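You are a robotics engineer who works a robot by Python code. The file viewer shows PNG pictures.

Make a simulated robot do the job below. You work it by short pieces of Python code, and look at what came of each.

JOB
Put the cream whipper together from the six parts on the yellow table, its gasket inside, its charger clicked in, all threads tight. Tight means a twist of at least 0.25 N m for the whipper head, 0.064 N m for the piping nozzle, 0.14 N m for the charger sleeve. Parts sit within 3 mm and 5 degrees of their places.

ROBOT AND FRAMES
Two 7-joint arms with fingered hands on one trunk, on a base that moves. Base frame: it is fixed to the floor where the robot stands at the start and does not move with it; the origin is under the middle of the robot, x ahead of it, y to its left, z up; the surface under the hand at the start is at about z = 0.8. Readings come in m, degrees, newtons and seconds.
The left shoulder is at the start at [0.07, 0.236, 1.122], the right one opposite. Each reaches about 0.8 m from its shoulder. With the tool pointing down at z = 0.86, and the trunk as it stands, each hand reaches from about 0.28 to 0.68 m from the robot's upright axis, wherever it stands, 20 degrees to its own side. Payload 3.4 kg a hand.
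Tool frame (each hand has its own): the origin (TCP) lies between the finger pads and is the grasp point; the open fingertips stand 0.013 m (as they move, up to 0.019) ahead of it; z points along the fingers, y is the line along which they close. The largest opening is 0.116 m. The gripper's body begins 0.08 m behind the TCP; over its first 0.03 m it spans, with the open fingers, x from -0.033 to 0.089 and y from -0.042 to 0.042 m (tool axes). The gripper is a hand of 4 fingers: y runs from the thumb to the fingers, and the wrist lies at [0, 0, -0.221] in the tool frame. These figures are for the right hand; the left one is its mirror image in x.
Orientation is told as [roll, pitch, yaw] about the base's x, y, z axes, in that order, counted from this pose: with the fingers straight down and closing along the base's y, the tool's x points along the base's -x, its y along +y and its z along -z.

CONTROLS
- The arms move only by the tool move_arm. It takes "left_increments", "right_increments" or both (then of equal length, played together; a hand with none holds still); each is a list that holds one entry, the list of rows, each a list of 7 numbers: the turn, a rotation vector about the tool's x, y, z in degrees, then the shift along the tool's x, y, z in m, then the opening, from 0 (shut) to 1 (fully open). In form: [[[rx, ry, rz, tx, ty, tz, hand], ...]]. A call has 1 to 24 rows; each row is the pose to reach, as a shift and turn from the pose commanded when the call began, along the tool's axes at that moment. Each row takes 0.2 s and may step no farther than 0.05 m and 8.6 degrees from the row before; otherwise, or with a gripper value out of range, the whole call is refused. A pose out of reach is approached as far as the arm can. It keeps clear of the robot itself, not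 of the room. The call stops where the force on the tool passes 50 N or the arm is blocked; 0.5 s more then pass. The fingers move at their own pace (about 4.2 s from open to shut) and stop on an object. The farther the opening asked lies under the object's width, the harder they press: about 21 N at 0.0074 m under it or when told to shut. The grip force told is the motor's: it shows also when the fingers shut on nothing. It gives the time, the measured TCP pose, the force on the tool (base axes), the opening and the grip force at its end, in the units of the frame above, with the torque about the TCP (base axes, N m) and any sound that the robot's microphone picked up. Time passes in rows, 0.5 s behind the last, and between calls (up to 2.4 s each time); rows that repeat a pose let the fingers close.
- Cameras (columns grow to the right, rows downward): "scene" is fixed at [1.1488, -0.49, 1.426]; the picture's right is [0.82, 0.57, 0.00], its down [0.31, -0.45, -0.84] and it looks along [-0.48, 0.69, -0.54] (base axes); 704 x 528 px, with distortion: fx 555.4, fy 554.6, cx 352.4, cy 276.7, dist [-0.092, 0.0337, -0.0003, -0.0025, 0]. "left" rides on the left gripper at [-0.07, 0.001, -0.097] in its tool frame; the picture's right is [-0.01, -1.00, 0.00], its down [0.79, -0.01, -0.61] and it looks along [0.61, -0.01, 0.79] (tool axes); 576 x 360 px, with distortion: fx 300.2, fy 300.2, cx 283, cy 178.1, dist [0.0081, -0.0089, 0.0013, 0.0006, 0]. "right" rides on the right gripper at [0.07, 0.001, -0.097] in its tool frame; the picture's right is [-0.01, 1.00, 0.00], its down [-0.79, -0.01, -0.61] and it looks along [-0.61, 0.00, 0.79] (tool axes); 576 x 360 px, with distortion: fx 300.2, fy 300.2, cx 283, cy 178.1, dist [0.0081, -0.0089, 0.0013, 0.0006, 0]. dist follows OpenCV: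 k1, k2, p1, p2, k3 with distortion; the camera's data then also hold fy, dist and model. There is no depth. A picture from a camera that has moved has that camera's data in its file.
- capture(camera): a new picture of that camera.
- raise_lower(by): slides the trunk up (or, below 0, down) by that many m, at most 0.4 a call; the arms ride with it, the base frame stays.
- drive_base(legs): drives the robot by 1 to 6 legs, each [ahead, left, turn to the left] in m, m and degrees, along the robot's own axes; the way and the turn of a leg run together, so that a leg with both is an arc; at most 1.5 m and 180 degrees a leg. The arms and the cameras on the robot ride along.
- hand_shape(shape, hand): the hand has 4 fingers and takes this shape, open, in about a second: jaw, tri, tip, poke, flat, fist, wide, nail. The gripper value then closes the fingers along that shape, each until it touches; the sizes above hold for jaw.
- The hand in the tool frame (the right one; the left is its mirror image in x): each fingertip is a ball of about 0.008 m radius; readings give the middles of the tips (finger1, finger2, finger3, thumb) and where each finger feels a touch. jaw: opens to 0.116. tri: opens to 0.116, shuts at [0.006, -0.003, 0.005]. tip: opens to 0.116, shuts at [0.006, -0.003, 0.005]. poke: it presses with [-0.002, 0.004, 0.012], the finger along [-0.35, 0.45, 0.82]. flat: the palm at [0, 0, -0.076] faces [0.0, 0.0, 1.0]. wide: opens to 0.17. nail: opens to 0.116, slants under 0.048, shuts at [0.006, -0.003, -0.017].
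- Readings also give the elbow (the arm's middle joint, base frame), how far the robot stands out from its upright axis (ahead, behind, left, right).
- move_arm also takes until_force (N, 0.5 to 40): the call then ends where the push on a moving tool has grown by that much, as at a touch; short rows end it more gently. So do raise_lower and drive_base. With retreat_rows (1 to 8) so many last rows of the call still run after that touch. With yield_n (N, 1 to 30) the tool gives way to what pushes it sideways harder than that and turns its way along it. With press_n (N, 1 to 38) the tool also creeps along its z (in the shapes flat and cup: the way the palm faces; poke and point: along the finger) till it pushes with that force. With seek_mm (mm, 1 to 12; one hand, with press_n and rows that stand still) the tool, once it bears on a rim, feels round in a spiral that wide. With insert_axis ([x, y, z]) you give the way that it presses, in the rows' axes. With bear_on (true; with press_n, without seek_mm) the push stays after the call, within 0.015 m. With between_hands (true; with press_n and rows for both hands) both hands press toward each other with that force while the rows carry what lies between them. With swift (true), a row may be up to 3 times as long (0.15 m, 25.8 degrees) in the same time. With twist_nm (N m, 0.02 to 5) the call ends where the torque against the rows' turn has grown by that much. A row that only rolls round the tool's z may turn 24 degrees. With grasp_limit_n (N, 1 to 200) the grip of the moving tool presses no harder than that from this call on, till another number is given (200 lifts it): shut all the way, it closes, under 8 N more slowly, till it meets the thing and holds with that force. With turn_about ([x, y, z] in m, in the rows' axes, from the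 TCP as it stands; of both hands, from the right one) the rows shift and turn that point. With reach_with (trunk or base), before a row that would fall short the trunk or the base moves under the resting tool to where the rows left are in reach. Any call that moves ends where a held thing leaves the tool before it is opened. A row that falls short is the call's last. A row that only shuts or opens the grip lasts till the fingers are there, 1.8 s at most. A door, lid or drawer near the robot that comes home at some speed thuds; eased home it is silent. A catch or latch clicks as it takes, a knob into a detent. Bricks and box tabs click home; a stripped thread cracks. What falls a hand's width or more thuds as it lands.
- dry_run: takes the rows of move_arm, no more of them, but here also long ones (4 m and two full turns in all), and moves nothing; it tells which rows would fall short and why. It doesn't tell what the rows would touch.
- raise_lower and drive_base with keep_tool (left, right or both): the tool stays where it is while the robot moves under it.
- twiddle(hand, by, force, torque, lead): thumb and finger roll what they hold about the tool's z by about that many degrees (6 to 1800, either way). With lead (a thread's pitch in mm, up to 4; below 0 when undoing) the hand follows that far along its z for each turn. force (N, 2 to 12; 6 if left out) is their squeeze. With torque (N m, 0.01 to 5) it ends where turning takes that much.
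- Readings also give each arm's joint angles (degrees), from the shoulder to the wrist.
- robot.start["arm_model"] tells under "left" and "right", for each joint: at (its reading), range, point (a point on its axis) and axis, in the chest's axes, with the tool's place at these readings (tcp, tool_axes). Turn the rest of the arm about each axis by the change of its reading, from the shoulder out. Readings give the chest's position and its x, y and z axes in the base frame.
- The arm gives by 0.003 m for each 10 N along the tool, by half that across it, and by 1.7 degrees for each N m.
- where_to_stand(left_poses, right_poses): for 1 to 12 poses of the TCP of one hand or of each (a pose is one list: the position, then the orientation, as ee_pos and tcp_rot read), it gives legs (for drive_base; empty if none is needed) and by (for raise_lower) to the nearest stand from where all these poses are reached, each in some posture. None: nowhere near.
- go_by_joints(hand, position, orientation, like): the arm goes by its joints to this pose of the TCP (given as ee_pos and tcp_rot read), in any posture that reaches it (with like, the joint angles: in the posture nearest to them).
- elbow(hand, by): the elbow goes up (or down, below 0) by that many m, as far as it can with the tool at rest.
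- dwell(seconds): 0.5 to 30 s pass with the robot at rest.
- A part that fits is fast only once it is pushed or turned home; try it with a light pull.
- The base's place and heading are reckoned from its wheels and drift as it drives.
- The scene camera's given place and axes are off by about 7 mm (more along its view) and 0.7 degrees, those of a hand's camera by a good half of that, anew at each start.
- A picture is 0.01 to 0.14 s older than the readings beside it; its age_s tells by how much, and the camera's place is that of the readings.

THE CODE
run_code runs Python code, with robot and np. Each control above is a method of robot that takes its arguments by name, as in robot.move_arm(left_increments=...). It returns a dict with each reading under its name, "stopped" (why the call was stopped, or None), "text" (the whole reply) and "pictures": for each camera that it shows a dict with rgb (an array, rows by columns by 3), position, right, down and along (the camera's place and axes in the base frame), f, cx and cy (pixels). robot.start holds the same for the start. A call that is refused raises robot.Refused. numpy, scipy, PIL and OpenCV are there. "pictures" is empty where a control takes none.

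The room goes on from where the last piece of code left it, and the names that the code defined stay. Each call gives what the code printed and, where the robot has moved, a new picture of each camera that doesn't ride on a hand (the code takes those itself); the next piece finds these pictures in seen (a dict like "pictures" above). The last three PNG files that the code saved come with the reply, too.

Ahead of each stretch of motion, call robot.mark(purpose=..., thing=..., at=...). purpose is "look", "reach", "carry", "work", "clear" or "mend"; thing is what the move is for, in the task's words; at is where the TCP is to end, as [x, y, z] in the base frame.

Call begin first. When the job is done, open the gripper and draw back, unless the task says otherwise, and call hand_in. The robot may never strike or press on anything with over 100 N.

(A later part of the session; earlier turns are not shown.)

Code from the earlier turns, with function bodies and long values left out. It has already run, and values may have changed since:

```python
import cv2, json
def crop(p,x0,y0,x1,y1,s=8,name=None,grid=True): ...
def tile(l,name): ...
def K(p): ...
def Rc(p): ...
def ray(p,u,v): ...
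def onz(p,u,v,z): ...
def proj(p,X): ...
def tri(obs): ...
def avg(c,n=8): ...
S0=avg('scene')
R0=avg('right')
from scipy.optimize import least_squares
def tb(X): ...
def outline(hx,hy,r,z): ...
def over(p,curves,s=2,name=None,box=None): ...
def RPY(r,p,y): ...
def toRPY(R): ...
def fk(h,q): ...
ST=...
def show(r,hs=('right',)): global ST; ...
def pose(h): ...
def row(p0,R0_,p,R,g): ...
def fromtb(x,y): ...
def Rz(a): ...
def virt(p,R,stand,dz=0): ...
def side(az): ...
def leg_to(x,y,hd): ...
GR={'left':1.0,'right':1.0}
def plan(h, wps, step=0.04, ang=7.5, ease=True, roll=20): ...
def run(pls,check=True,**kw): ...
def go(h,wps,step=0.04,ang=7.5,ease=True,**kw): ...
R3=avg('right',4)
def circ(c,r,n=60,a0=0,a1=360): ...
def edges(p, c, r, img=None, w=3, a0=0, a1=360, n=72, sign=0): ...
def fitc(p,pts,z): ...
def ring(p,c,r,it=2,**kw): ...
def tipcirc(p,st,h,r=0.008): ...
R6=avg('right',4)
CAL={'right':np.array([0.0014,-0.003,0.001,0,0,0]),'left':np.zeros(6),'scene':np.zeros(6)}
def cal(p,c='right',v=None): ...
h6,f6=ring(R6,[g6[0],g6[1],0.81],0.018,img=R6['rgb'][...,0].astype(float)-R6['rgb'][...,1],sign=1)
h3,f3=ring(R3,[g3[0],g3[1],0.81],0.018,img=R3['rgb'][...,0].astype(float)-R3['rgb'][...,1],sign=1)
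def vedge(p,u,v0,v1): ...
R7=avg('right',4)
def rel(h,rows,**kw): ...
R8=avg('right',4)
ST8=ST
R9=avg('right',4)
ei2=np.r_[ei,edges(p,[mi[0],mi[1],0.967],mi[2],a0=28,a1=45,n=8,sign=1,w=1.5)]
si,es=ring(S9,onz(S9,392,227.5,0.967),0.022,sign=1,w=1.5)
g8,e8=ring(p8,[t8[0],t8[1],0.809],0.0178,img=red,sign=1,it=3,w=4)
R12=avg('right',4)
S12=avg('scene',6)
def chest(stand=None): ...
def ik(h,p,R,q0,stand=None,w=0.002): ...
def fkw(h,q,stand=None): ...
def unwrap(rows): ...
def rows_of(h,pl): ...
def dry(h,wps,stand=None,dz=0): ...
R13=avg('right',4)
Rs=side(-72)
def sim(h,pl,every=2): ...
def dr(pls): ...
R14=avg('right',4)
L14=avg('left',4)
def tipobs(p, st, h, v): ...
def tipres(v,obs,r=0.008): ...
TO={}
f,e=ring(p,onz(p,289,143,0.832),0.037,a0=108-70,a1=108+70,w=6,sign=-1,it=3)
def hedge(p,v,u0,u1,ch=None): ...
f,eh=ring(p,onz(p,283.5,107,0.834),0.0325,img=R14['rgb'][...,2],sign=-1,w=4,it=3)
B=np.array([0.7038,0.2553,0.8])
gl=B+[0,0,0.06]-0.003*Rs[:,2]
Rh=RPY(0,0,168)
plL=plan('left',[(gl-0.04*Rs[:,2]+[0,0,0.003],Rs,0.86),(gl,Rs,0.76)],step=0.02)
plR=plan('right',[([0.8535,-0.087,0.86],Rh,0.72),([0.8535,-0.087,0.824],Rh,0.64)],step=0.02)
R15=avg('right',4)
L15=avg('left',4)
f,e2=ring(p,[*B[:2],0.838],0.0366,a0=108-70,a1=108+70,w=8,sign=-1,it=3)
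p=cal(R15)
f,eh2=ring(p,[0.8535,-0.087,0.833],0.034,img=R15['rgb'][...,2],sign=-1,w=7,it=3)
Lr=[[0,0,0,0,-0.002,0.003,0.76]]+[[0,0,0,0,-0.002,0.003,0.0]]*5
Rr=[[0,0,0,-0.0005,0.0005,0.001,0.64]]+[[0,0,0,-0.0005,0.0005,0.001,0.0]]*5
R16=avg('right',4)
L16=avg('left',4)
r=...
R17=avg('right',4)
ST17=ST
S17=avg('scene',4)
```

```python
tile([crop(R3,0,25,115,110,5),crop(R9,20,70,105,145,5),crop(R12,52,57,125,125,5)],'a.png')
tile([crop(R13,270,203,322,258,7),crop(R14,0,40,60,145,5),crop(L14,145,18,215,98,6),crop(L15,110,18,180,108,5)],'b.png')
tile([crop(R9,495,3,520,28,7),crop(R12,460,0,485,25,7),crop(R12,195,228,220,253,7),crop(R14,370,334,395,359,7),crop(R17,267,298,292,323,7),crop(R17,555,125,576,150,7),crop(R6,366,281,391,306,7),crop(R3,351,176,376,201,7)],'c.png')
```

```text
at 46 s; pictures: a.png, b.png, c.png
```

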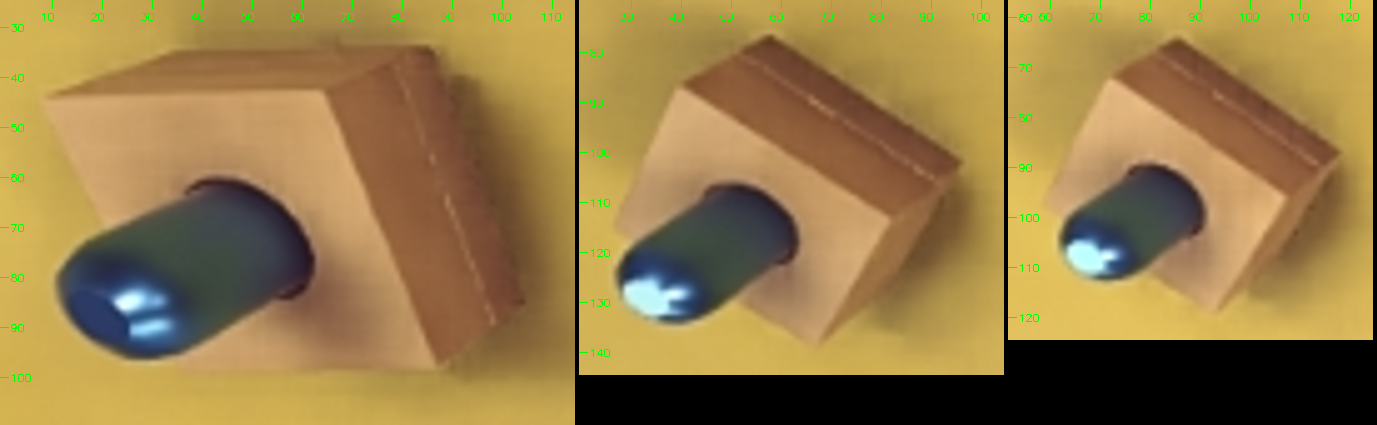

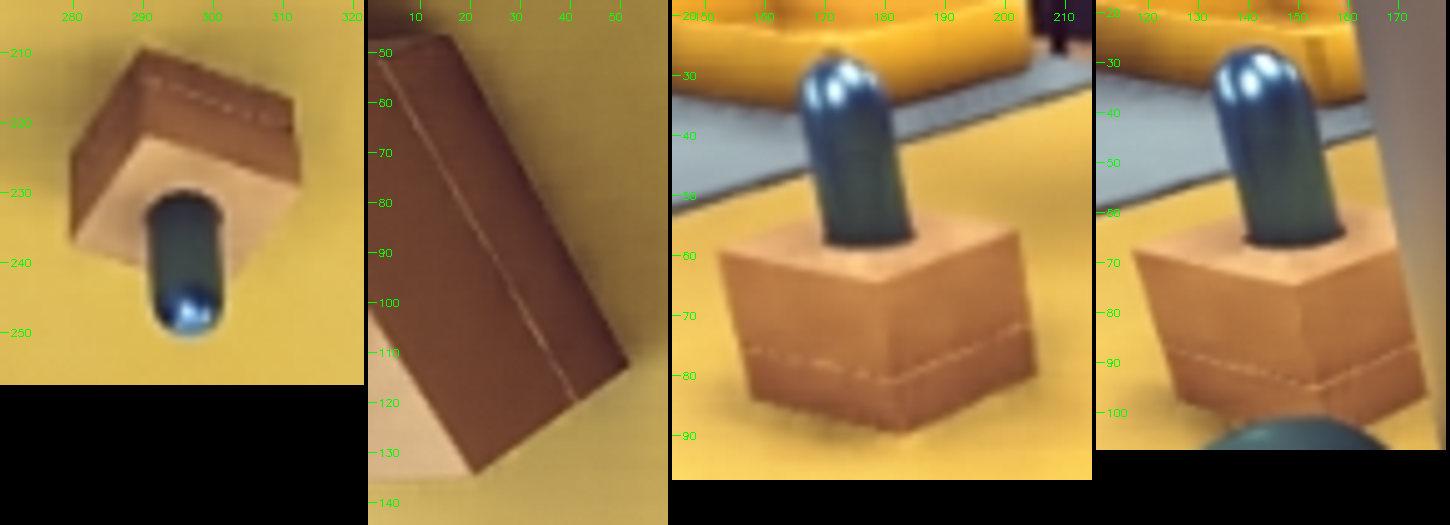

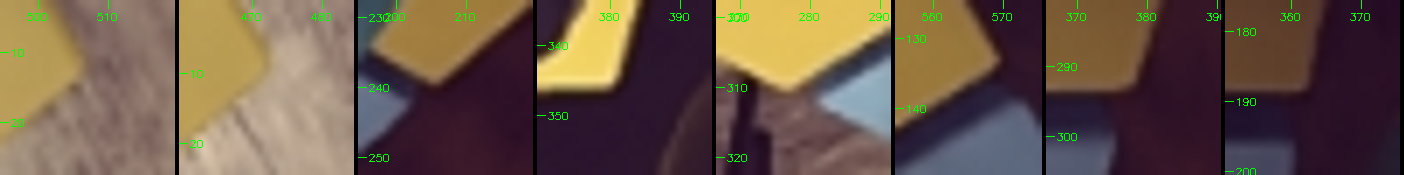

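```python
PICS={'S':(S0,'scene',None),'R0':(R0,'right',0)}
for n in (3,6,7,8,9,12): PICS[f'R{n}']=(globals()[f'R{n}'],'right',1)
for n in (13,14,15,16,17): PICS[f'R{n}']=(globals()[f'R{n}'],'right',2)
for n in (14,15): PICS[f'L{n}']=(globals()[f'L{n}'],'left',2)
OBS={'S':dict(A=(422.6,383.4),B=(445.3,397.4),D=(462.5,383),a=(421.3,398),b=(444,412),FR=(143.7,373.2),sock=(341,448.7),stud=(361.8,429.7),slv=(235.5,375.7),noz=(336,261)),
'R0':dict(A=(362.7,208.5),C=(384.6,210.6),B=(356,224.3),a=(359.8,197.8),c=(380.3,200.3),b=(352.8,213.8),BR=(217.3,242),sock=(267.8,202.8),stud=(290.3,205.7),slv=(259.3,116.2),noz=(552.5,40.5)),
'R3':dict(A=(9,44),C=(64.3,42.6),D=(88.3,98.6),c=(86,33.7),d=(104.7,85),BL=(362.4,188.6)),
'R6':dict(BL=(378.2,293.3)),
'R9':dict(A=(40.3,86.5),C=(82,113),D=(67.5,139),a=(57.8,76.5),c=(96.2,102.2),FL=(506.8,13.3)),
'R12':dict(A=(72.6,72),C=(107.7,96),D=(93.4,119.3),a=(85.7,64),c=(118,87),FL=(472.5,8.7),BL=(205.6,239.6)),
'R13':dict(A=(290.7,221.8),C=(312.7,229),B=(279.7,237.3),a=(290,209.3),c=(311.5,216.5),b=(279.6,224.8),slv=(185.8,82.3),noz=(518.7,89.8)),
'R14':dict(C=(21,134.3),c=(52,112.8),d=(15.6,46.3),FR=(380.8,346.2),sock=(318.8,119),stud=(245.8,125.7)),
'R15':dict(sock=(335.3,204.3),stud=(221,216)),
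'R17':dict(BL=(569.7,133),BR=(277.2,310.7)),
'L14':dict(D=(152,59.3),C=(179,64.5),A=(202.3,56),d=(157.5,84),c=(183,90),a=(205.5,80)),
'L15':dict(D=(116.8,67.2),C=(149.8,75),d=(126,97.5),a=(176,96.5))}
def redim(p): return p['rgb'][...,0].astype(float)-p['rgb'][...,1]
def gask(p,u,v,z,**kw): return ring(p,onz(p,u,v,z),0.018,img=redim(p) if z<0.9 and p['f']<400 else p['rgb'][...,0],sign=1,it=3,**kw)[1][::3]
CIR=[('S','g1','gi',gask(S0,534.7,359,0.81,w=2)),('R3','g1','gi',f3[::3]),('R6','g2','gi',f6[::3]),('R7','g2','gi',gask(cal(R7),278,168,0.809,w=4)),
 ('R9','m','mi',ei2[::3]),('S','m','mi',es[::3]),('R12','g3','gi',gask(cal(R12),279.7,75,0.9725)),('S','g3','gi',gask(S12,392.5,225.4,0.9725,w=1.5)),
 ('R17','g4','gi',gask(cal(R17),284,70,0.9725,a0=123-95,a1=123+95)),('S','g4','gi',gask(S17,393,225.4,0.9725,w=1.5)),('R14','h','h',eh[::3]),('R8','g8','gi',e8[::3])]
def nrm(p,uv): return cv2.undistortPoints(np.array(uv,float).reshape(-1,1,2),K(p),np.array(p['dist']))[:,0]
X0={}
def BA(extra=lambda X,r,cam:[],verbose=True):
    pn=list(PICS); names=sorted({k for o in OBS.values() for k in o}|{c[1] for c in CIR}); rn=sorted({c[2] for c in CIR})
    for k in names:
        if k not in X0:
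            ob=[(cal(PICS[n][0],PICS[n][1]),*o[k]) for n,o in OBS.items() if k in o]+[(cal(PICS[c[0]][0],PICS[c[0]][1]),*c[3].mean(0)) for c in CIR if c[1]==k]
            X0[k]=tri(ob)[0] if len(ob)>1 else onz(*ob[0],0.82)
    ON={n:(list(o),nrm(PICS[n][0],list(o.values()))) for n,o in OBS.items()}; CN=[nrm(PICS[c[0]][0],c[3]) for c in CIR]; RC={n:Rc(PICS[n][0]) for n in pn}
    rod=lambda v:cv2.Rodrigues(np.array(v,float))[0]
    def unpack(x):
        C={'right':x[0:6],'left':x[6:12],'scene':x[12:18]}; so={0:x[18:21],1:x[21:24]}; pe=x[24:24+6*len(pn)].reshape(-1,6); i=24+6*len(pn)
        X=dict(zip(names,x[i:i+3*len(names)].reshape(-1,3))); r=dict(zip(rn,x[i+3*len(names):])); cam={}
        for n,e_ in zip(pn,pe):
            p,c,s_=PICS[n]; R=RC[n]; o=p['position']+R@C[c][:3]; R=R@rod(C[c][3:])
            if c!='scene': o=o+e_[:3]; R=rod(e_[3:])@R
            if s_ in so: Q=rod([0,0,so[s_][2]]); pv=np.array([0.26,0.3,0]); o=Q@(o-pv)+pv+[*so[s_][:2],0]; R=Q@R
            cam[n]=(o,R)
        return C,so,pe,X,r,cam
    def f(x):
        C,so,pe,X,r,cam=unpack(x); res=[]
        for n,(ks,uv) in ON.items():
            o,R=cam[n]; c=(np.array([X[k] for k in ks])-o)@R; res.append(((c[:,:2]/c[:,2:]-uv)*PICS[n][0]['f']/0.35).ravel())
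        for c,uv in zip(CIR,CN):
            o,R=cam[c[0]]; d=np.c_[uv,np.ones(len(uv))]@R.T; t=(X[c[1]][2]-o[2])/d[:,2]; Y=o+d*t[:,None]
            res.append((np.linalg.norm(Y-X[c[1]],axis=1)-r[c[2]])/t*PICS[c[0]][0]['f']/(1.2 if PICS[c[0]][1]=='scene' else 0.5))
        res+=[np.array([(X[k][2]-0.8)/0.0007 for k in ('a','b','c','d','FR','FL','BL','BR')]),np.array(extra(X,r,cam)).ravel()]
        res+=[C[h]/np.r_[[0.005]*3,[0.007]*3] for h in ('right','left')]+[C['scene']/np.r_[0.008,0.008,0.015,[0.012]*3]]+[so[k]/[0.006,0.006,0.01] for k in so]+[(pe/np.r_[[0.0006]*3,[0.0022]*3]).ravel()]
        res+=[TIPJ[h][0]@(C[h]-TIPJ[h][1]) for h in TIPJ]
        return np.concatenate(res)
    x0=np.r_[CAL['right'],CAL['left'],CAL['scene'],np.zeros(6+6*len(pn)),np.ravel([X0[k] for k in names]),[RAD0.get(k,0.018) for k in rn]]
    s=least_squares(f,x0,x_scale=0.001,loss='soft_l1',f_scale=1.5,max_nfev=30); C,so,pe,X,r,cam=unpack(s.x); CAL.update(C); X0.update(X); RAD0.update(r)
    if verbose: print('rms',np.sqrt(np.mean(s.fun**2)),C,so,r,sep='\n')
    return X,r,cam,dict(zip(pn,pe))
RAD0={'gi':0.018,'mi':0.023,'h':0.034}
TIPJ={}
for h in TO:
    v=CAL[h].copy(); J=np.array([(tipres(v+1e-4*np.eye(6)[i],TO[h])-tipres(v,TO[h]))/1e-4 for i in range(6)]).T/0.0005/np.sqrt(len(TO[h])/4)
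    TIPJ[h]=(np.linalg.qr(J)[1],v)
X0['g2']=np.array([0.923,0.296,0.809]); X0['g4']=np.array([0.703,0.252,0.972])
def ex1(X,r,cam): return [(X['g1'][2]-X['g2'][2])/0.0002,(X['g8'][2]-X['g2'][2])/0.0003,(X['h'][2]-0.832)/0.003,(X['g4'][2]-X['g3'][2])/0.0003]
X,rad,cam,pe=BA(ex1)
for k,v in X.items(): print(k,v)
print(pe['R17'],pe['R8'])
```

```text
rms
3.4125658514706307
{'right': array([ 0.0014, -0.0016, -0.0017,  0.0113,  0.0002,  0.0018]), 'left': array([-0.0012, -0.0028,  0.0075,  0.0012,  0.0091, -0.0079]), 'scene': array([-0.0053, -0.0018, -0.0073, -0.0028, -0.0091,  0.0045])}
{0: array([-0.004 , -0.0003, -0.001 ]), 1: array([ 0.    ,  0.0011, -0.0112])}
{'gi': np.float64(0.017754627046416557), 'h': np.float64(0.03966813233872372), 'mi': np.float64(0.022653455459157527)}
A [0.8744 0.0707 0.8317]
B [0.9169 0.0638 0.8314]
BL [1.0918 0.3391 0.7995]
BR [ 0.9975 -0.2283  0.8006]
C [0.8809 0.113  0.8317]
D [0.9247 0.1062 0.8315]
FL [0.5612 0.4278 0.7965]
FR [ 0.4672 -0.1434  0.8018]
a [0.8748 0.0705 0.8001]
b [0.9177 0.0638 0.8002]
c [0.8818 0.1125 0.7998]
d [0.9311 0.1001 0.7974]
g1 [0.993  0.249  0.8115]
g2 [0.9199 0.2897 0.8116]
g3 [0.7028 0.2526 0.9752]
g4 [0.7043 0.2533 0.9754]
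g8 [0.9208 0.2906 0.8117]
h [ 0.8549 -0.0826  0.8303]
m [0.703  0.2515 0.9713]
noz [0.5749 0.2538 0.8571]
slv [ 0.6628 -0.1107  0.8757]
sock [ 0.8496 -0.1063  0.8401]
stud [ 0.8547 -0.0648  0.8421]
[ 0.     -0.0004 -0.     -0.0003 -0.0016  0.0005] [-0.      0.     -0.0003  0.0003  0.0004  0.    ]
at 46 s; pictures: none, as the robot has not moved
```

```python
OBS['R14']=dict(A=(21,134.3),a=(52,112.8),b=(15.6,46.3),FR=(380.8,346.2),sock=(318.8,119),stud=(245.8,125.7))
X0['h']=np.array([0.853,-0.087,0.831]); RAD0['h']=0.034
for i in range(2): X,rad,cam,pe=BA(ex1,i==1)
for k,v in X.items(): print(k,v)
def camp(n):
    q=dict(PICS[n][0]); q['position']=cam[n][0]; q['right'],q['down'],q['along']=cam[n][1].T; return q
for n,o in OBS.items(): print(n,(pe[n]*1000).round(1),{k:(proj(camp(n),X[k])[0]-uv).round(1).tolist() for k,uv in o.items()})
def intool(st,Xw,h='right'): return RPY(*st[h+'_tcp_rot']).T@(np.array(Xw)-st[h+'_ee_pos'])
for z in (0.808,0.81,0.812): f=fitc(cal(R8),e8,z); print(z,f,intool(ST8,[*f[:2],z]))
p=cal(R17); t17=np.array(ST17['right_ee_pos']); f,e17=ring(p,t17+[0,0,0.008],0.034,w=5,it=3)
for dz in (0.006,0.008,0.01): f=fitc(p,e17,t17[2]+dz); print(f,intool(ST17,[*f[:2],t17[2]+dz]))
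over(p,[circ([*f[:2],t17[2]+dz],f[2])],5,'a.png',(175,55,385,290))
```

```text
rms
1.3792263283588821
{'right': array([ 0.0005, -0.0019, -0.001 ,  0.0087,  0.006 ,  0.0043]), 'left': array([-0.002 , -0.0027,  0.0075,  0.0018,  0.013 , -0.0113]), 'scene': array([-0.0072, -0.    , -0.0084, -0.0011, -0.007 ,  0.0018])}
{0: array([-0.0052, -0.0028, -0.0003]), 1: array([ 0.0001,  0.0007, -0.0112])}
{'gi': np.float64(0.017690022017007895), 'h': np.float64(0.03368073483804097), 'mi': np.float64(0.022577380756155365)}
A [0.875  0.0716 0.8311]
B [0.9174 0.0643 0.8311]
BL [1.0926 0.3396 0.7997]
BR [ 0.998  -0.2276  0.8006]
C [0.8817 0.1139 0.8313]
D [0.9251 0.1071 0.8311]
FL [0.5625 0.4267 0.8   ]
FR [ 0.4678 -0.1435  0.7999]
a [0.8751 0.0715 0.7999]
b [0.9182 0.0644 0.8001]
c [0.882  0.1141 0.8004]
d [0.925  0.1067 0.8001]
g1 [0.9933 0.2495 0.8116]
g2 [0.9201 0.2895 0.8117]
g3 [0.7033 0.2523 0.9756]
g4 [0.7041 0.2532 0.9756]
g8 [0.9208 0.29   0.8117]
h [ 0.854 -0.088  0.832]
m [0.7035 0.2511 0.9718]
noz [0.5746 0.2547 0.8567]
slv [ 0.6632 -0.1111  0.8748]
sock [ 0.8497 -0.1075  0.84  ]
stud [ 0.8557 -0.0668  0.8427]
S [-0. -0. -0. -0.  0. -0.] {'A': [0.3, 0.1], 'B': [-0.0, 0.1], 'D': [-0.0, -0.0], 'a': [0.2, 0.0], 'b': [-0.1, 0.1], 'FR': [0.0, -0.0], 'sock': [-0.1, -0.3], 'stud': [0.1, 0.1], 'slv': [-0.2, 0.0], 'noz': [0.0, 0.0]}
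R0 [-0.  -0.   0.1  1.6  0.5  0.3] {'A': [0.3, -0.1], 'C': [0.1, 0.3], 'B': [0.1, 0.0], 'a': [-0.4, -0.0], 'c': [0.1, 0.0], 'b': [0.3, -0.0], 'BR': [-0.2, -0.3], 'sock': [0.1, -0.2], 'stud': [-0.1, 0.1], 'slv': [-0.3, 0.2], 'noz': [-0.0, 0.0]}
R3 [-0.3 -0.  -0.   0.3  0.3 -1.6] {'A': [-0.1, 0.0], 'C': [0.1, -0.1], 'D': [-0.2, -0.5], 'c': [0.1, 0.3], 'd': [0.1, 0.1], 'BL': [-0.0, -0.1]}
R6 [-0.4 -0.4  0.1 -0.4 -0.3  0.1] {'BL': [0.1, 0.1]}
R9 [-0.1  0.1 -0.2  0.7  0.8 -0.3] {'A': [-0.0, 0.1], 'C': [-0.1, -0.1], 'D': [-0.2, 0.1], 'a': [0.4, 0.0], 'c': [0.1, -0.3], 'FL': [-0.0, -0.0]}
R12 [ 0.2 -0.3  0.6 -1.3 -3.6 -0.1] {'A': [-0.1, 0.0], 'C': [-0.3, -0.4], 'D': [-0.2, 0.1], 'a': [0.1, 0.2], 'c': [0.2, 0.0], 'FL': [0.0, 0.0], 'BL': [0.2, 0.1]}
R13 [-0.1  0.6 -0.3  2.   1.6 -0.2] {'A': [-0.1, -0.2], 'C': [0.1, 0.0], 'B': [-0.0, 0.0], 'a': [-0.0, -0.2], 'c': [-0.2, 0.1], 'b': [-0.0, 0.1], 'slv': [0.4, 0.0], 'noz': [0.0, -0.0]}
R14 [ 0.3 -0.2 -0.2 -0.1 -0.7  1.2] {'A': [0.0, 0.1], 'a': [-0.1, -0.1], 'b': [0.0, -0.0], 'FR': [0.0, -0.0], 'sock': [-0.1, -0.2], 'stud': [0.1, 0.1]}
R15 [ 0.1 -0.   0.2 -0.1  0.2 -0.2] {'sock': [0.1, 0.1], 'stud': [-0.1, -0.0]}
R17 [-0.1 -0.4 -0.2 -0.3  1.3  0.1] {'BL': [-0.2, 0.1], 'BR': [0.3, -0.1]}
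L14 [-0.2 -0.2 -0.1  0.2  0.5 -1.4] {'D': [-0.3, -0.0], 'C': [0.0, 0.1], 'A': [-0.1, 0.2], 'd': [0.2, -0.3], 'c': [0.3, -0.1], 'a': [-0.1, 0.1]}
L15 [ 0.1  0.3 -0.  -0.5  1.3  1.4] {'D': [-0.2, 0.6], 'C': [-0.4, 0.0], 'd': [0.0, 0.1], 'a': [10.2, -4.0]}
0.808 [0.9237 0.2962 0.0184 0.    ] [-0.     -0.0002  0.0054]
0.81 [0.9223 0.2964 0.018  0.    ] [ 0.0014 -0.0002  0.0034]
0.812 [0.9209 0.2967 0.0177 0.    ] [ 0.0028 -0.0002  0.0014]
[0.7141 0.2333 0.0352 0.0001] [-0.0028 -0.0007 -0.006 ]
[0.7132 0.2347 0.0344 0.0001] [-0.0012 -0.0007 -0.008 ]
[0.7124 0.2362 0.0337 0.0001] [ 0.0005 -0.0006 -0.01  ]
at 46 s; pictures: a.png
```

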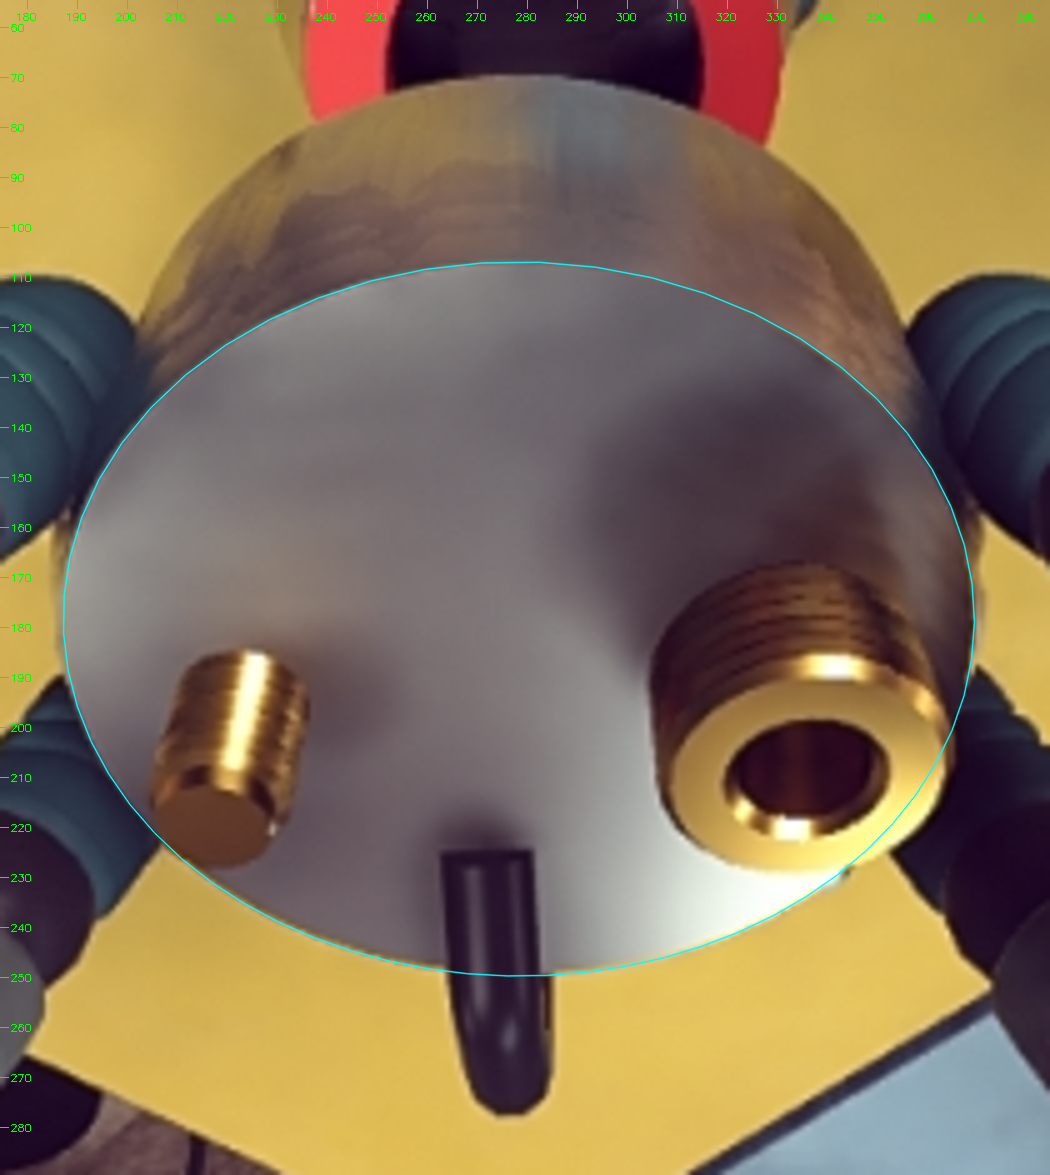

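```python
del OBS['L15']['a']
AX=np.array([0.7042,0.2535])
r=go('right',[([*(AX+[0.001,-0.002]),1.022],RPY(0,0,316),0),([*AX,1.005],RPY(0,0,322),0)],step=0.015)
p_,R_=pose('right'); dxy=0.5*(AX-p_[:2]); print(dxy)
pl=[([*(p_[:2]+dxy),z],R_,0) for z in np.arange(p_[2]-0.003,0.972,-0.0016)]
r=run({'right':pl},until_force=4)
print(r['left_contact_force'],r['left_ft_torque'])
R18=avg('right',4); ST18=ST; S18=avg('scene',4)
over(cal(R18),[],2,'a.png'); over(S18,[],7,'b.png',(345,175,445,275))
```

```text
t 47.4 stopped: None {'left_touch': [[-0.0192, 0.0379, 0.0036], [0.0187, 0.0367, 0.0042], [0.0193, -0.0359, 0.0032], [-0.0188, -0.0363, 0.0036]], 'right_touch': [[0.0156, 0.0322, 0.005], [-0.0162, 0.0326, 0.0051], [-0.0155, -0.0316, 0.0041], [0.0166, -0.0315, 0.0035]], "right joints allow a turn about the tool's z of": [320.0, -10.0]}
  right ee_pos=[0.705, 0.2536, 1.0083] tcp_rot=[-0.2, 0.1, -37.9] contact_force=[-0.2, -0.3, -2.6] ft_torque=[0.0, 0.01, -0.01] finger_gap=0.0554 grip_force=17.8 joint angles=[92.7, 40.2, -95.4, 110.1, -89.3, 86.0, -152.8] elbow=[0.6183, -0.0404, 1.2517]
[-0.0004 -0.    ]
t 51.1 stopped: stopped in row 16 (right hand): the force on the tool changed by as much as was asked; the commanded pose now lies on the row's line, as far along as the tool got {'left_touch': [[-0.0184, 0.0378, 0.0034], [0.0188, 0.0366, 0.0042], [0.0189, -0.0361, 0.0029], [-0.0195, -0.0364, 0.0032]], 'right_touch': [[0.0155, 0.032, 0.005], [-0.0158, 0.0321, 0.0044], [-0.0155, -0.0313, 0.005], [0.0162, -0.0318, 0.0038]], "right joints allow a turn about the tool's z of": [320.0, -20.0], 'stopped in row 16 (right hand)': "the force on the tool changed by as much as was asked; the commanded pose now lies on the row's line, as far along as the tool got"}
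  right ee_pos=[0.7031, 0.2528, 0.9848] tcp_rot=[-0.1, 0.0, -37.9] contact_force=[1.9, 0.1, -0.8] ft_torque=[0.01, -0.07, 0.0] finger_gap=0.0559 grip_force=18.3 joint angles=[90.4, 39.8, -96.9, 109.9, -92.1, 83.8, -152.4] elbow=[0.6173, -0.0353, 1.2423]
[-1.3, 0.1, -0.1] [0.03, -0.04, -0.01]
at 51 s; pictures: scene, a.png, b.png
```

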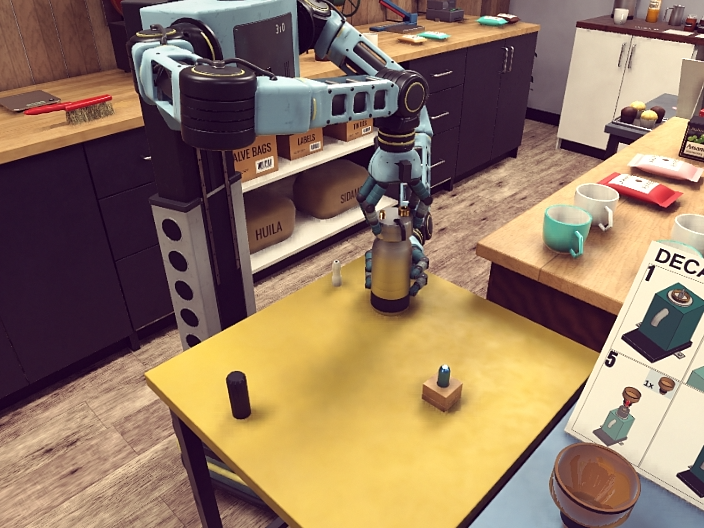

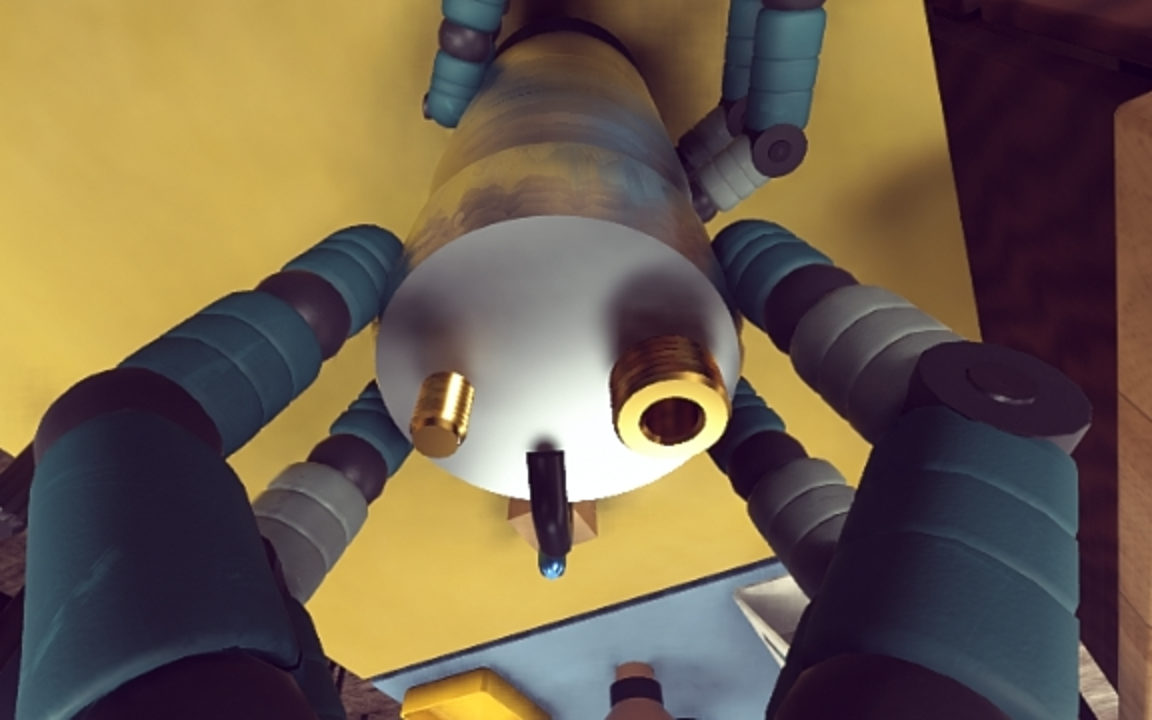

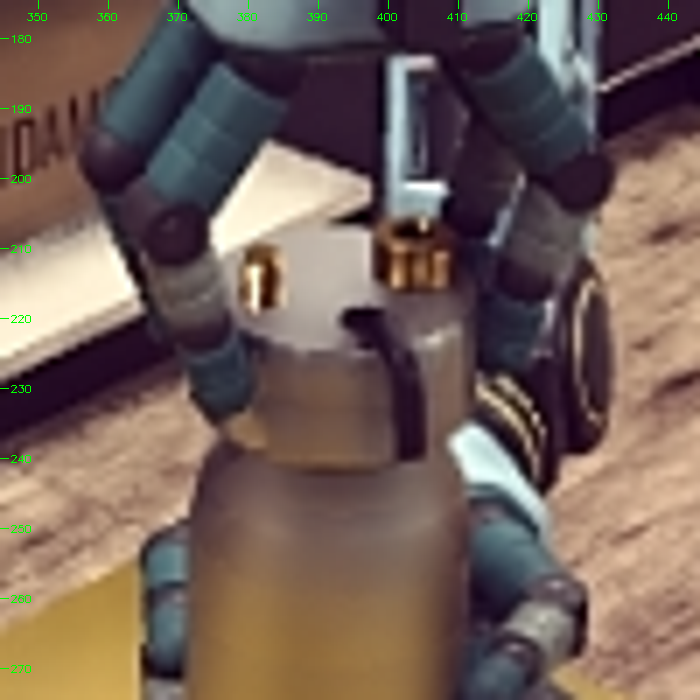

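```python
robot.mark(purpose='work',thing='whipper head',at=[0.704,0.253,0.98])
p_,R_=pose('right'); d=R_.T@np.array([0.0006,0.0001,0])
rows=[[0,0,a,d[0],d[1],0,0] for a in np.r_[5,np.arange(15,166,10)]]
r=rel('right',rows,press_n=5,twist_nm=0.16,grasp_limit_n=9)
print(r['left_contact_force'],r['left_ft_torque'],r['right_fingertips'])
R19=avg('right',4); ST19=ST; S19=avg('scene',4)
over(cal(R19),[],2,'a.png'); over(S19,[],7,'b.png',(345,175,445,275))
```

```text
t 55.2 stopped: None {'left_touch': [[-0.0188, 0.0373, 0.0049], [0.0198, 0.0365, 0.0033], [0.019, -0.0358, 0.0027], [-0.019, -0.0361, 0.0033]], 'right_touch': [[0.0155, 0.0312, 0.0059], [-0.0162, 0.0324, 0.0042], [-0.0161, -0.0309, 0.005], [0.0161, -0.0308, 0.0054]], "right joints allow a turn about the tool's z of": [160.0, -180.0]}
  right ee_pos=[0.7057, 0.2534, 0.9829] tcp_rot=[-0.3, 0.1, 157.0] contact_force=[1.9, 0.0, 1.8] ft_torque=[-0.01, -0.05, 0.04] finger_gap=0.0568 grip_force=9.4 joint angles=[85.4, 40.4, -91.6, 110.0, -95.0, 86.6, 12.3] elbow=[0.6133, -0.0408, 1.2266]
[-1.1, -0.2, -0.5] [0.01, -0.07, -0.03] [[0.0191, 0.0368, 0.0051], [-0.0196, 0.0367, 0.0033], [-0.0193, -0.0364, 0.0047], [0.0181, -0.0356, 0.0045]]
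at 55 s; pictures: scene, a.png, b.png
```

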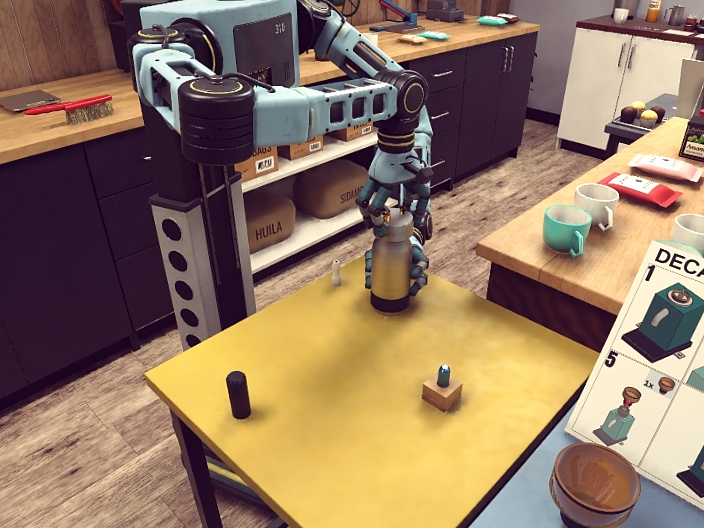

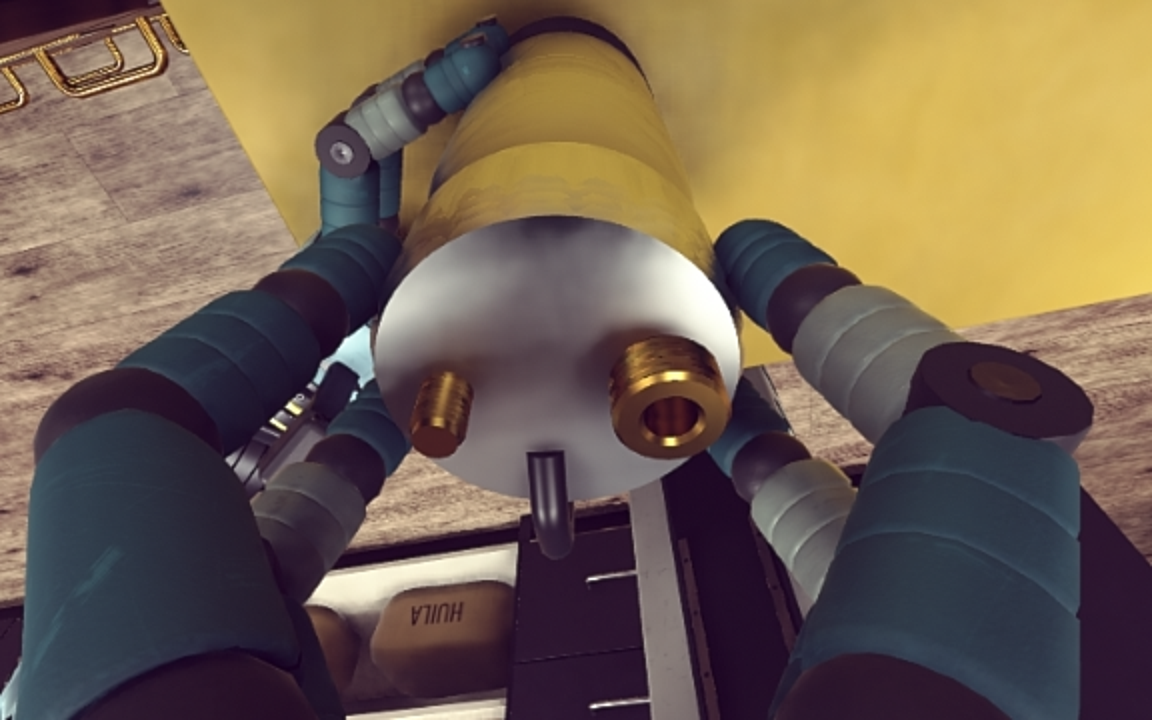

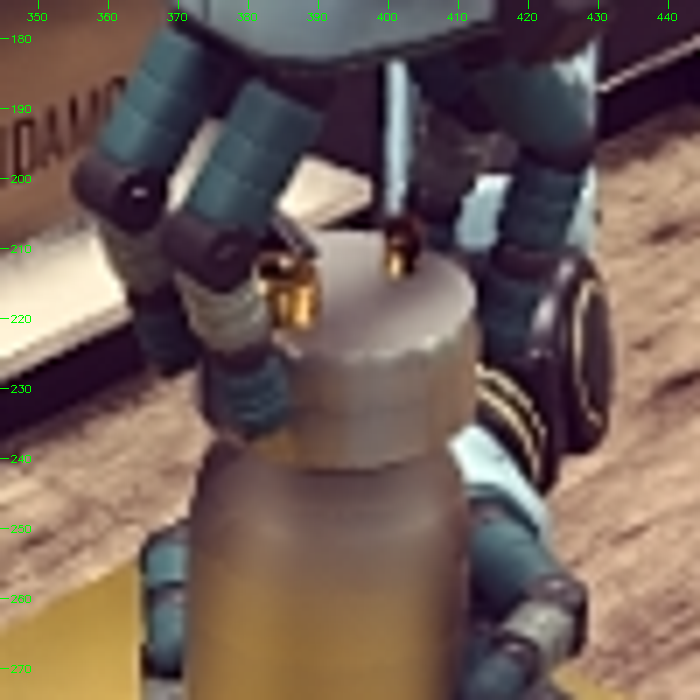

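```python
p_,R_=pose('right'); d=R_.T@np.array([0.0006,0.0,0])
rows=[[0,0,a,d[0],d[1],0,0] for a in np.r_[5,np.arange(14,150,9),153]]
r=rel('right',rows,press_n=5,twist_nm=0.16)
print(r['left_contact_force'],r['left_ft_torque'],r['right_fingertips'])
R20=avg('right',4); ST20=ST; S20=avg('scene',4)
over(cal(R20),[],2,'a.png'); over(S20,[],7,'b.png',(345,175,445,275))
```

```text
t 59.4 stopped: None {'left_touch': [[-0.0191, 0.0388, 0.0033], [0.0197, 0.0387, 0.0047], [0.0194, -0.0361, 0.0029], [-0.0194, -0.0355, 0.0035]], 'right_touch': [[0.0152, 0.0328, 0.0049], [-0.0153, 0.032, 0.0035], [-0.0161, -0.0316, 0.0052], [0.0154, -0.0317, 0.004]], "right joints allow a turn about the tool's z of": [10.0, -330.0]}
  right ee_pos=[0.7042, 0.2531, 0.9823] tcp_rot=[-0.3, 0.1, 4.0] contact_force=[-0.3, 1.2, 1.1] ft_torque=[0.0, 0.0, 0.02] finger_gap=0.0569 grip_force=8.8 joint angles=[79.2, 39.9, -84.7, 109.5, -98.3, 91.3, 164.8] elbow=[0.616, -0.0377, 1.2027]
[0.5, -1.8, -0.6] [-0.01, -0.01, -0.07] [[0.0191, 0.0368, 0.0051], [-0.0196, 0.0367, 0.0033], [-0.0193, -0.0364, 0.0047], [0.0181, -0.0356, 0.0045]]
at 59 s; pictures: scene, a.png, b.png
```

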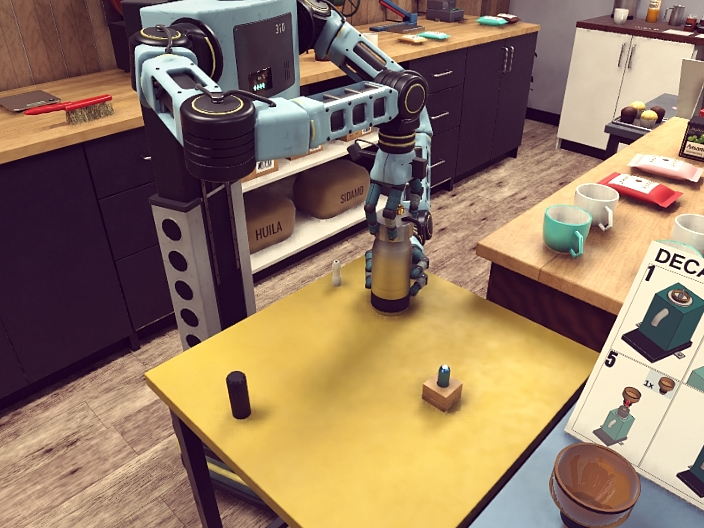

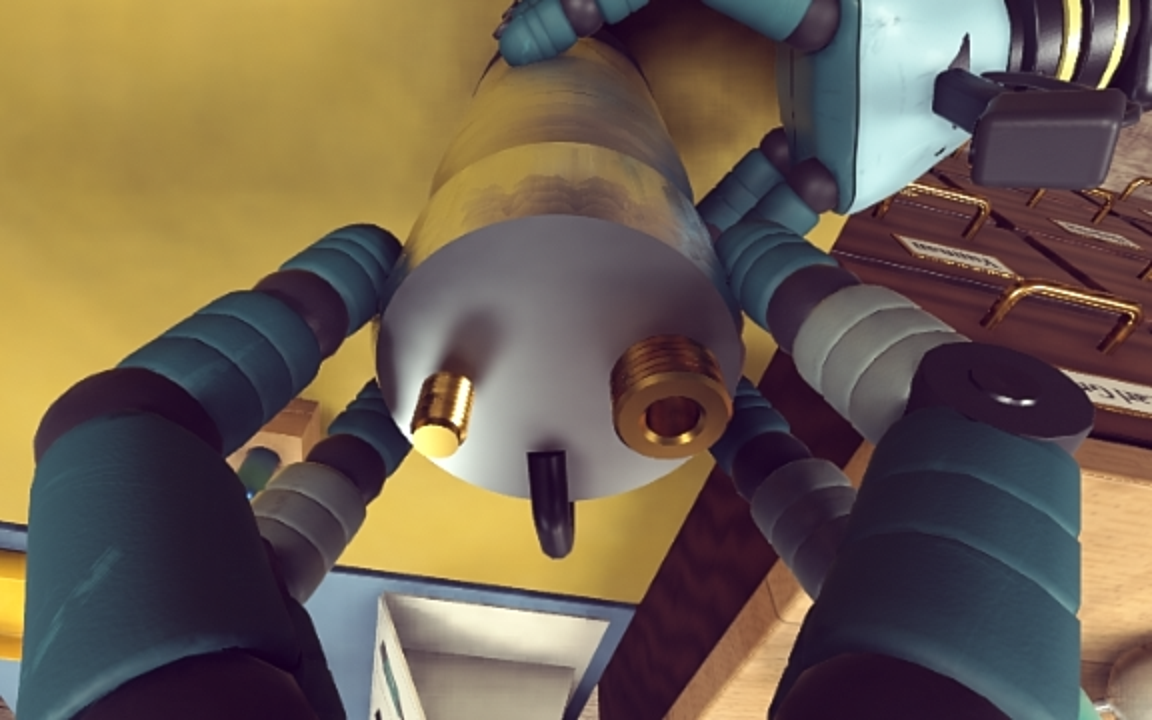

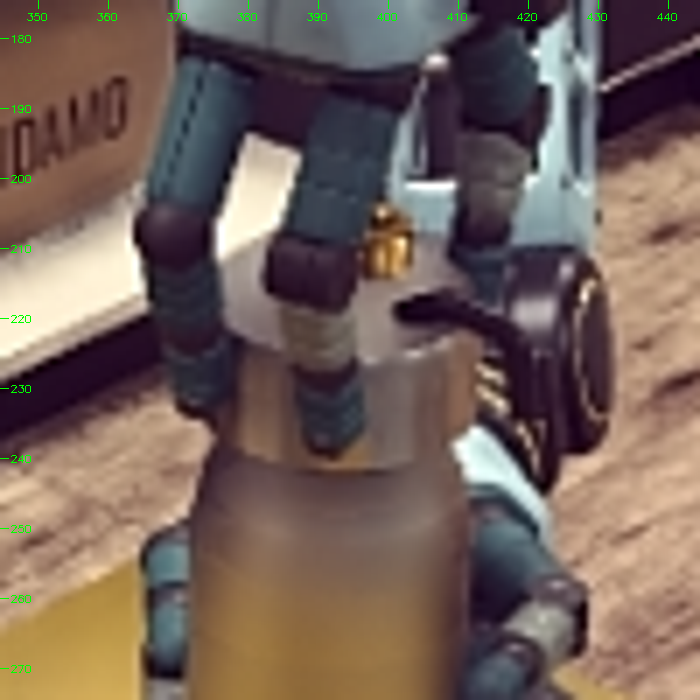

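```python
AX=np.array([0.7045,0.2533])
def rewind(back,lift=0.044,op=0.64,dz=0.0,ax=None):
    p_,R_=pose('right'); d=R_.T@np.r_[(AX if ax is None else ax)-p_[:2],0]*0.6
    n=int(np.ceil((back-16)/23.5)); rows=[[0,0,0,0,0,0,op],[0,0,0,0,0,-lift*0.45,op],[0,0,-8,d[0],d[1],-lift,op]]
    rows+=[[0,0,-a,d[0],d[1],-lift,op] for a in np.linspace(8,back-8,n+1)[1:]]
    rows+=[[0,0,-back,d[0],d[1],-lift*0.7,op],[0,0,-back,d[0],d[1],-lift*0.3,op],[0,0,-back,d[0],d[1],dz,op]]
    return rel('right',rows)
r=rewind(200)
R21=avg('right',4); ST21=ST; S21=avg('scene',4)
over(cal(R21),[],2,'a.png'); over(S21,[],7,'b.png',(345,175,445,275))
```

```text
t 64.3 stopped: None {'left_touch': [[-0.0189, 0.038, 0.0038], [0.0195, 0.0362, 0.0034], [0.0184, -0.0366, 0.0027], [-0.0189, -0.0355, 0.0027]], "right joints allow a turn about the tool's z of": [210.0, -130.0]}
  right ee_pos=[0.7041, 0.2544, 0.9812] tcp_rot=[0.0, -0.3, -155.9] contact_force=[0.0, 0.1, -0.3] ft_torque=[-0.03, -0.03, 0.0] finger_gap=0.0743 grip_force=0.1 joint angles=[81.2, 39.9, -86.8, 109.6, -97.2, 90.0, -34.9] elbow=[0.6143, -0.0386, 1.2058]
at 64 s; pictures: scene, a.png, b.png
```

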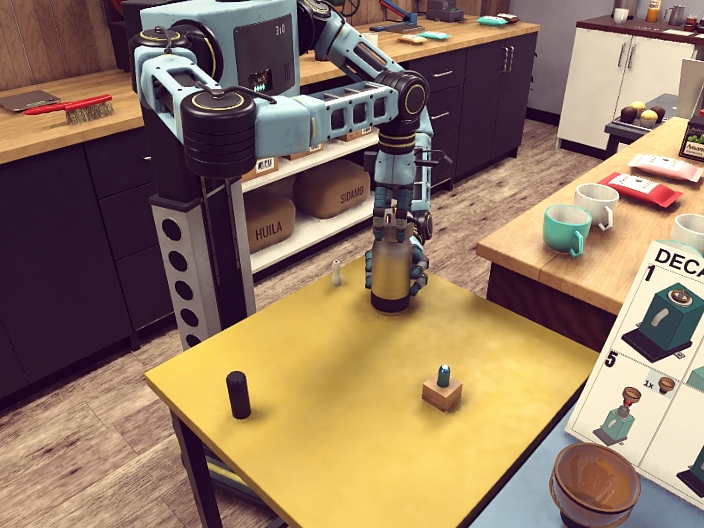

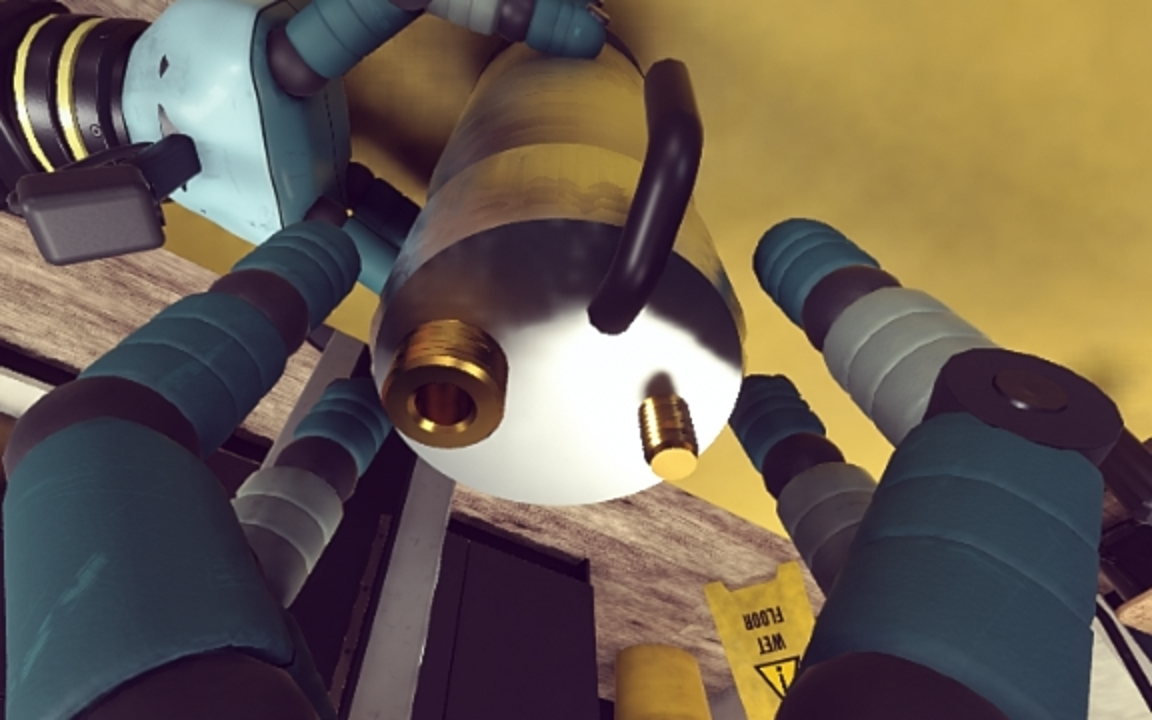

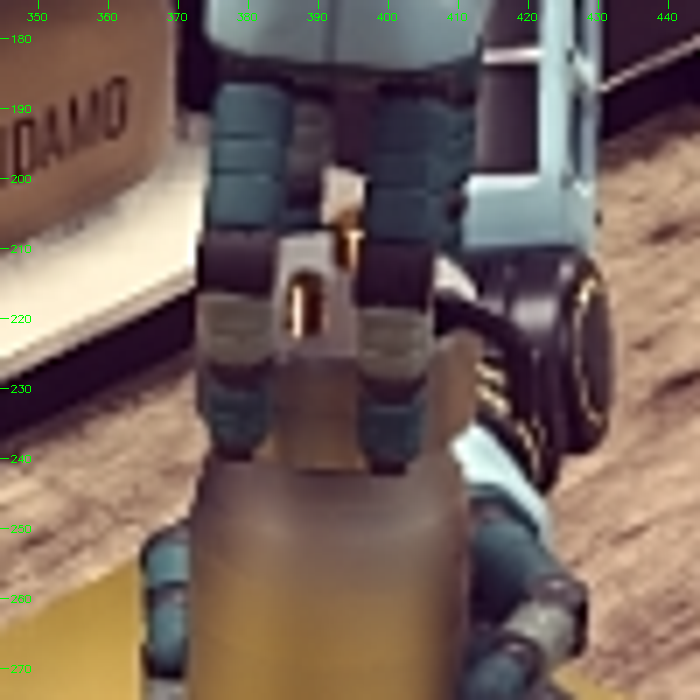

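```python
r=rel('right',[[0,0,0,0,0,0,0]],grasp_limit_n=9)
rows=[[0,0,a,0,0,0,0] for a in np.r_[4,np.linspace(12.5,200,23)]]
r=rel('right',rows,press_n=4,twist_nm=0.16)
print(r['left_contact_force'],r['left_ft_torque'],r['right_fingertips'])
R22=avg('right',4); ST22=ST; S22=avg('scene',4)
over(cal(R22),[],2,'a.png'); over(S22,[],7,'b.png',(345,175,445,275))
```

```text
t 65.6 stopped: None {'left_mean force': [-0.2, -0.22, 0.04], 'left_touch': [[-0.0187, 0.0376, 0.0043], [0.0191, 0.0366, 0.0042], [0.0189, -0.0364, 0.0033], [-0.0192, -0.0361, 0.003]], 'right_mean force': [-0.08, 0.06, 0.12], 'right_touch': [[0.0176, 0.0315, 0.006], [-0.0154, 0.0319, 0.005], [-0.0178, -0.0309, 0.0057], [0.016, -0.0312, 0.0049]], "right joints allow a turn about the tool's z of": [210.0, -130.0]}
  right ee_pos=[0.7043, 0.2543, 0.9808] tcp_rot=[0.0, -0.3, -156.0] contact_force=[0.3, 0.2, 0.2] ft_torque=[0.0, 0.01, -0.03] finger_gap=0.0568 grip_force=9.0 joint angles=[81.2, 39.9, -86.8, 109.6, -97.2, 90.0, -34.9] elbow=[0.6143, -0.0386, 1.2058]
t 70.9 stopped: None {'left_touch': [[-0.019, 0.0379, 0.0037], [0.0191, 0.0381, 0.0043], [0.019, -0.036, 0.0027], [-0.0185, -0.036, 0.002]], 'right_touch': [[0.0174, 0.0316, 0.0062], [-0.0164, 0.0315, 0.0055], [-0.017, -0.0311, 0.0058], [0.0159, -0.0309, 0.0057]], "right joints allow a turn about the tool's z of": [10.0, -330.0]}
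  right ee_pos=[0.7046, 0.2536, 0.9789] tcp_rot=[0.1, 0.1, 4.0] contact_force=[-0.2, -1.5, 2.9] ft_torque=[0.01, -0.03, 0.01] finger_gap=0.0567 grip_force=8.6 joint angles=[71.1, 38.7, -75.9, 109.5, -103.2, 96.8, 163.7] elbow=[0.6093, -0.0348, 1.1747]
[0.0, 0.3, -0.5] [-0.01, 0.0, -0.05] [[0.0192, 0.0366, 0.0047], [-0.0194, 0.0367, 0.0056], [-0.0194, -0.0374, 0.0048], [0.0185, -0.036, 0.0047]]
at 71 s; pictures: scene, a.png, b.png
```

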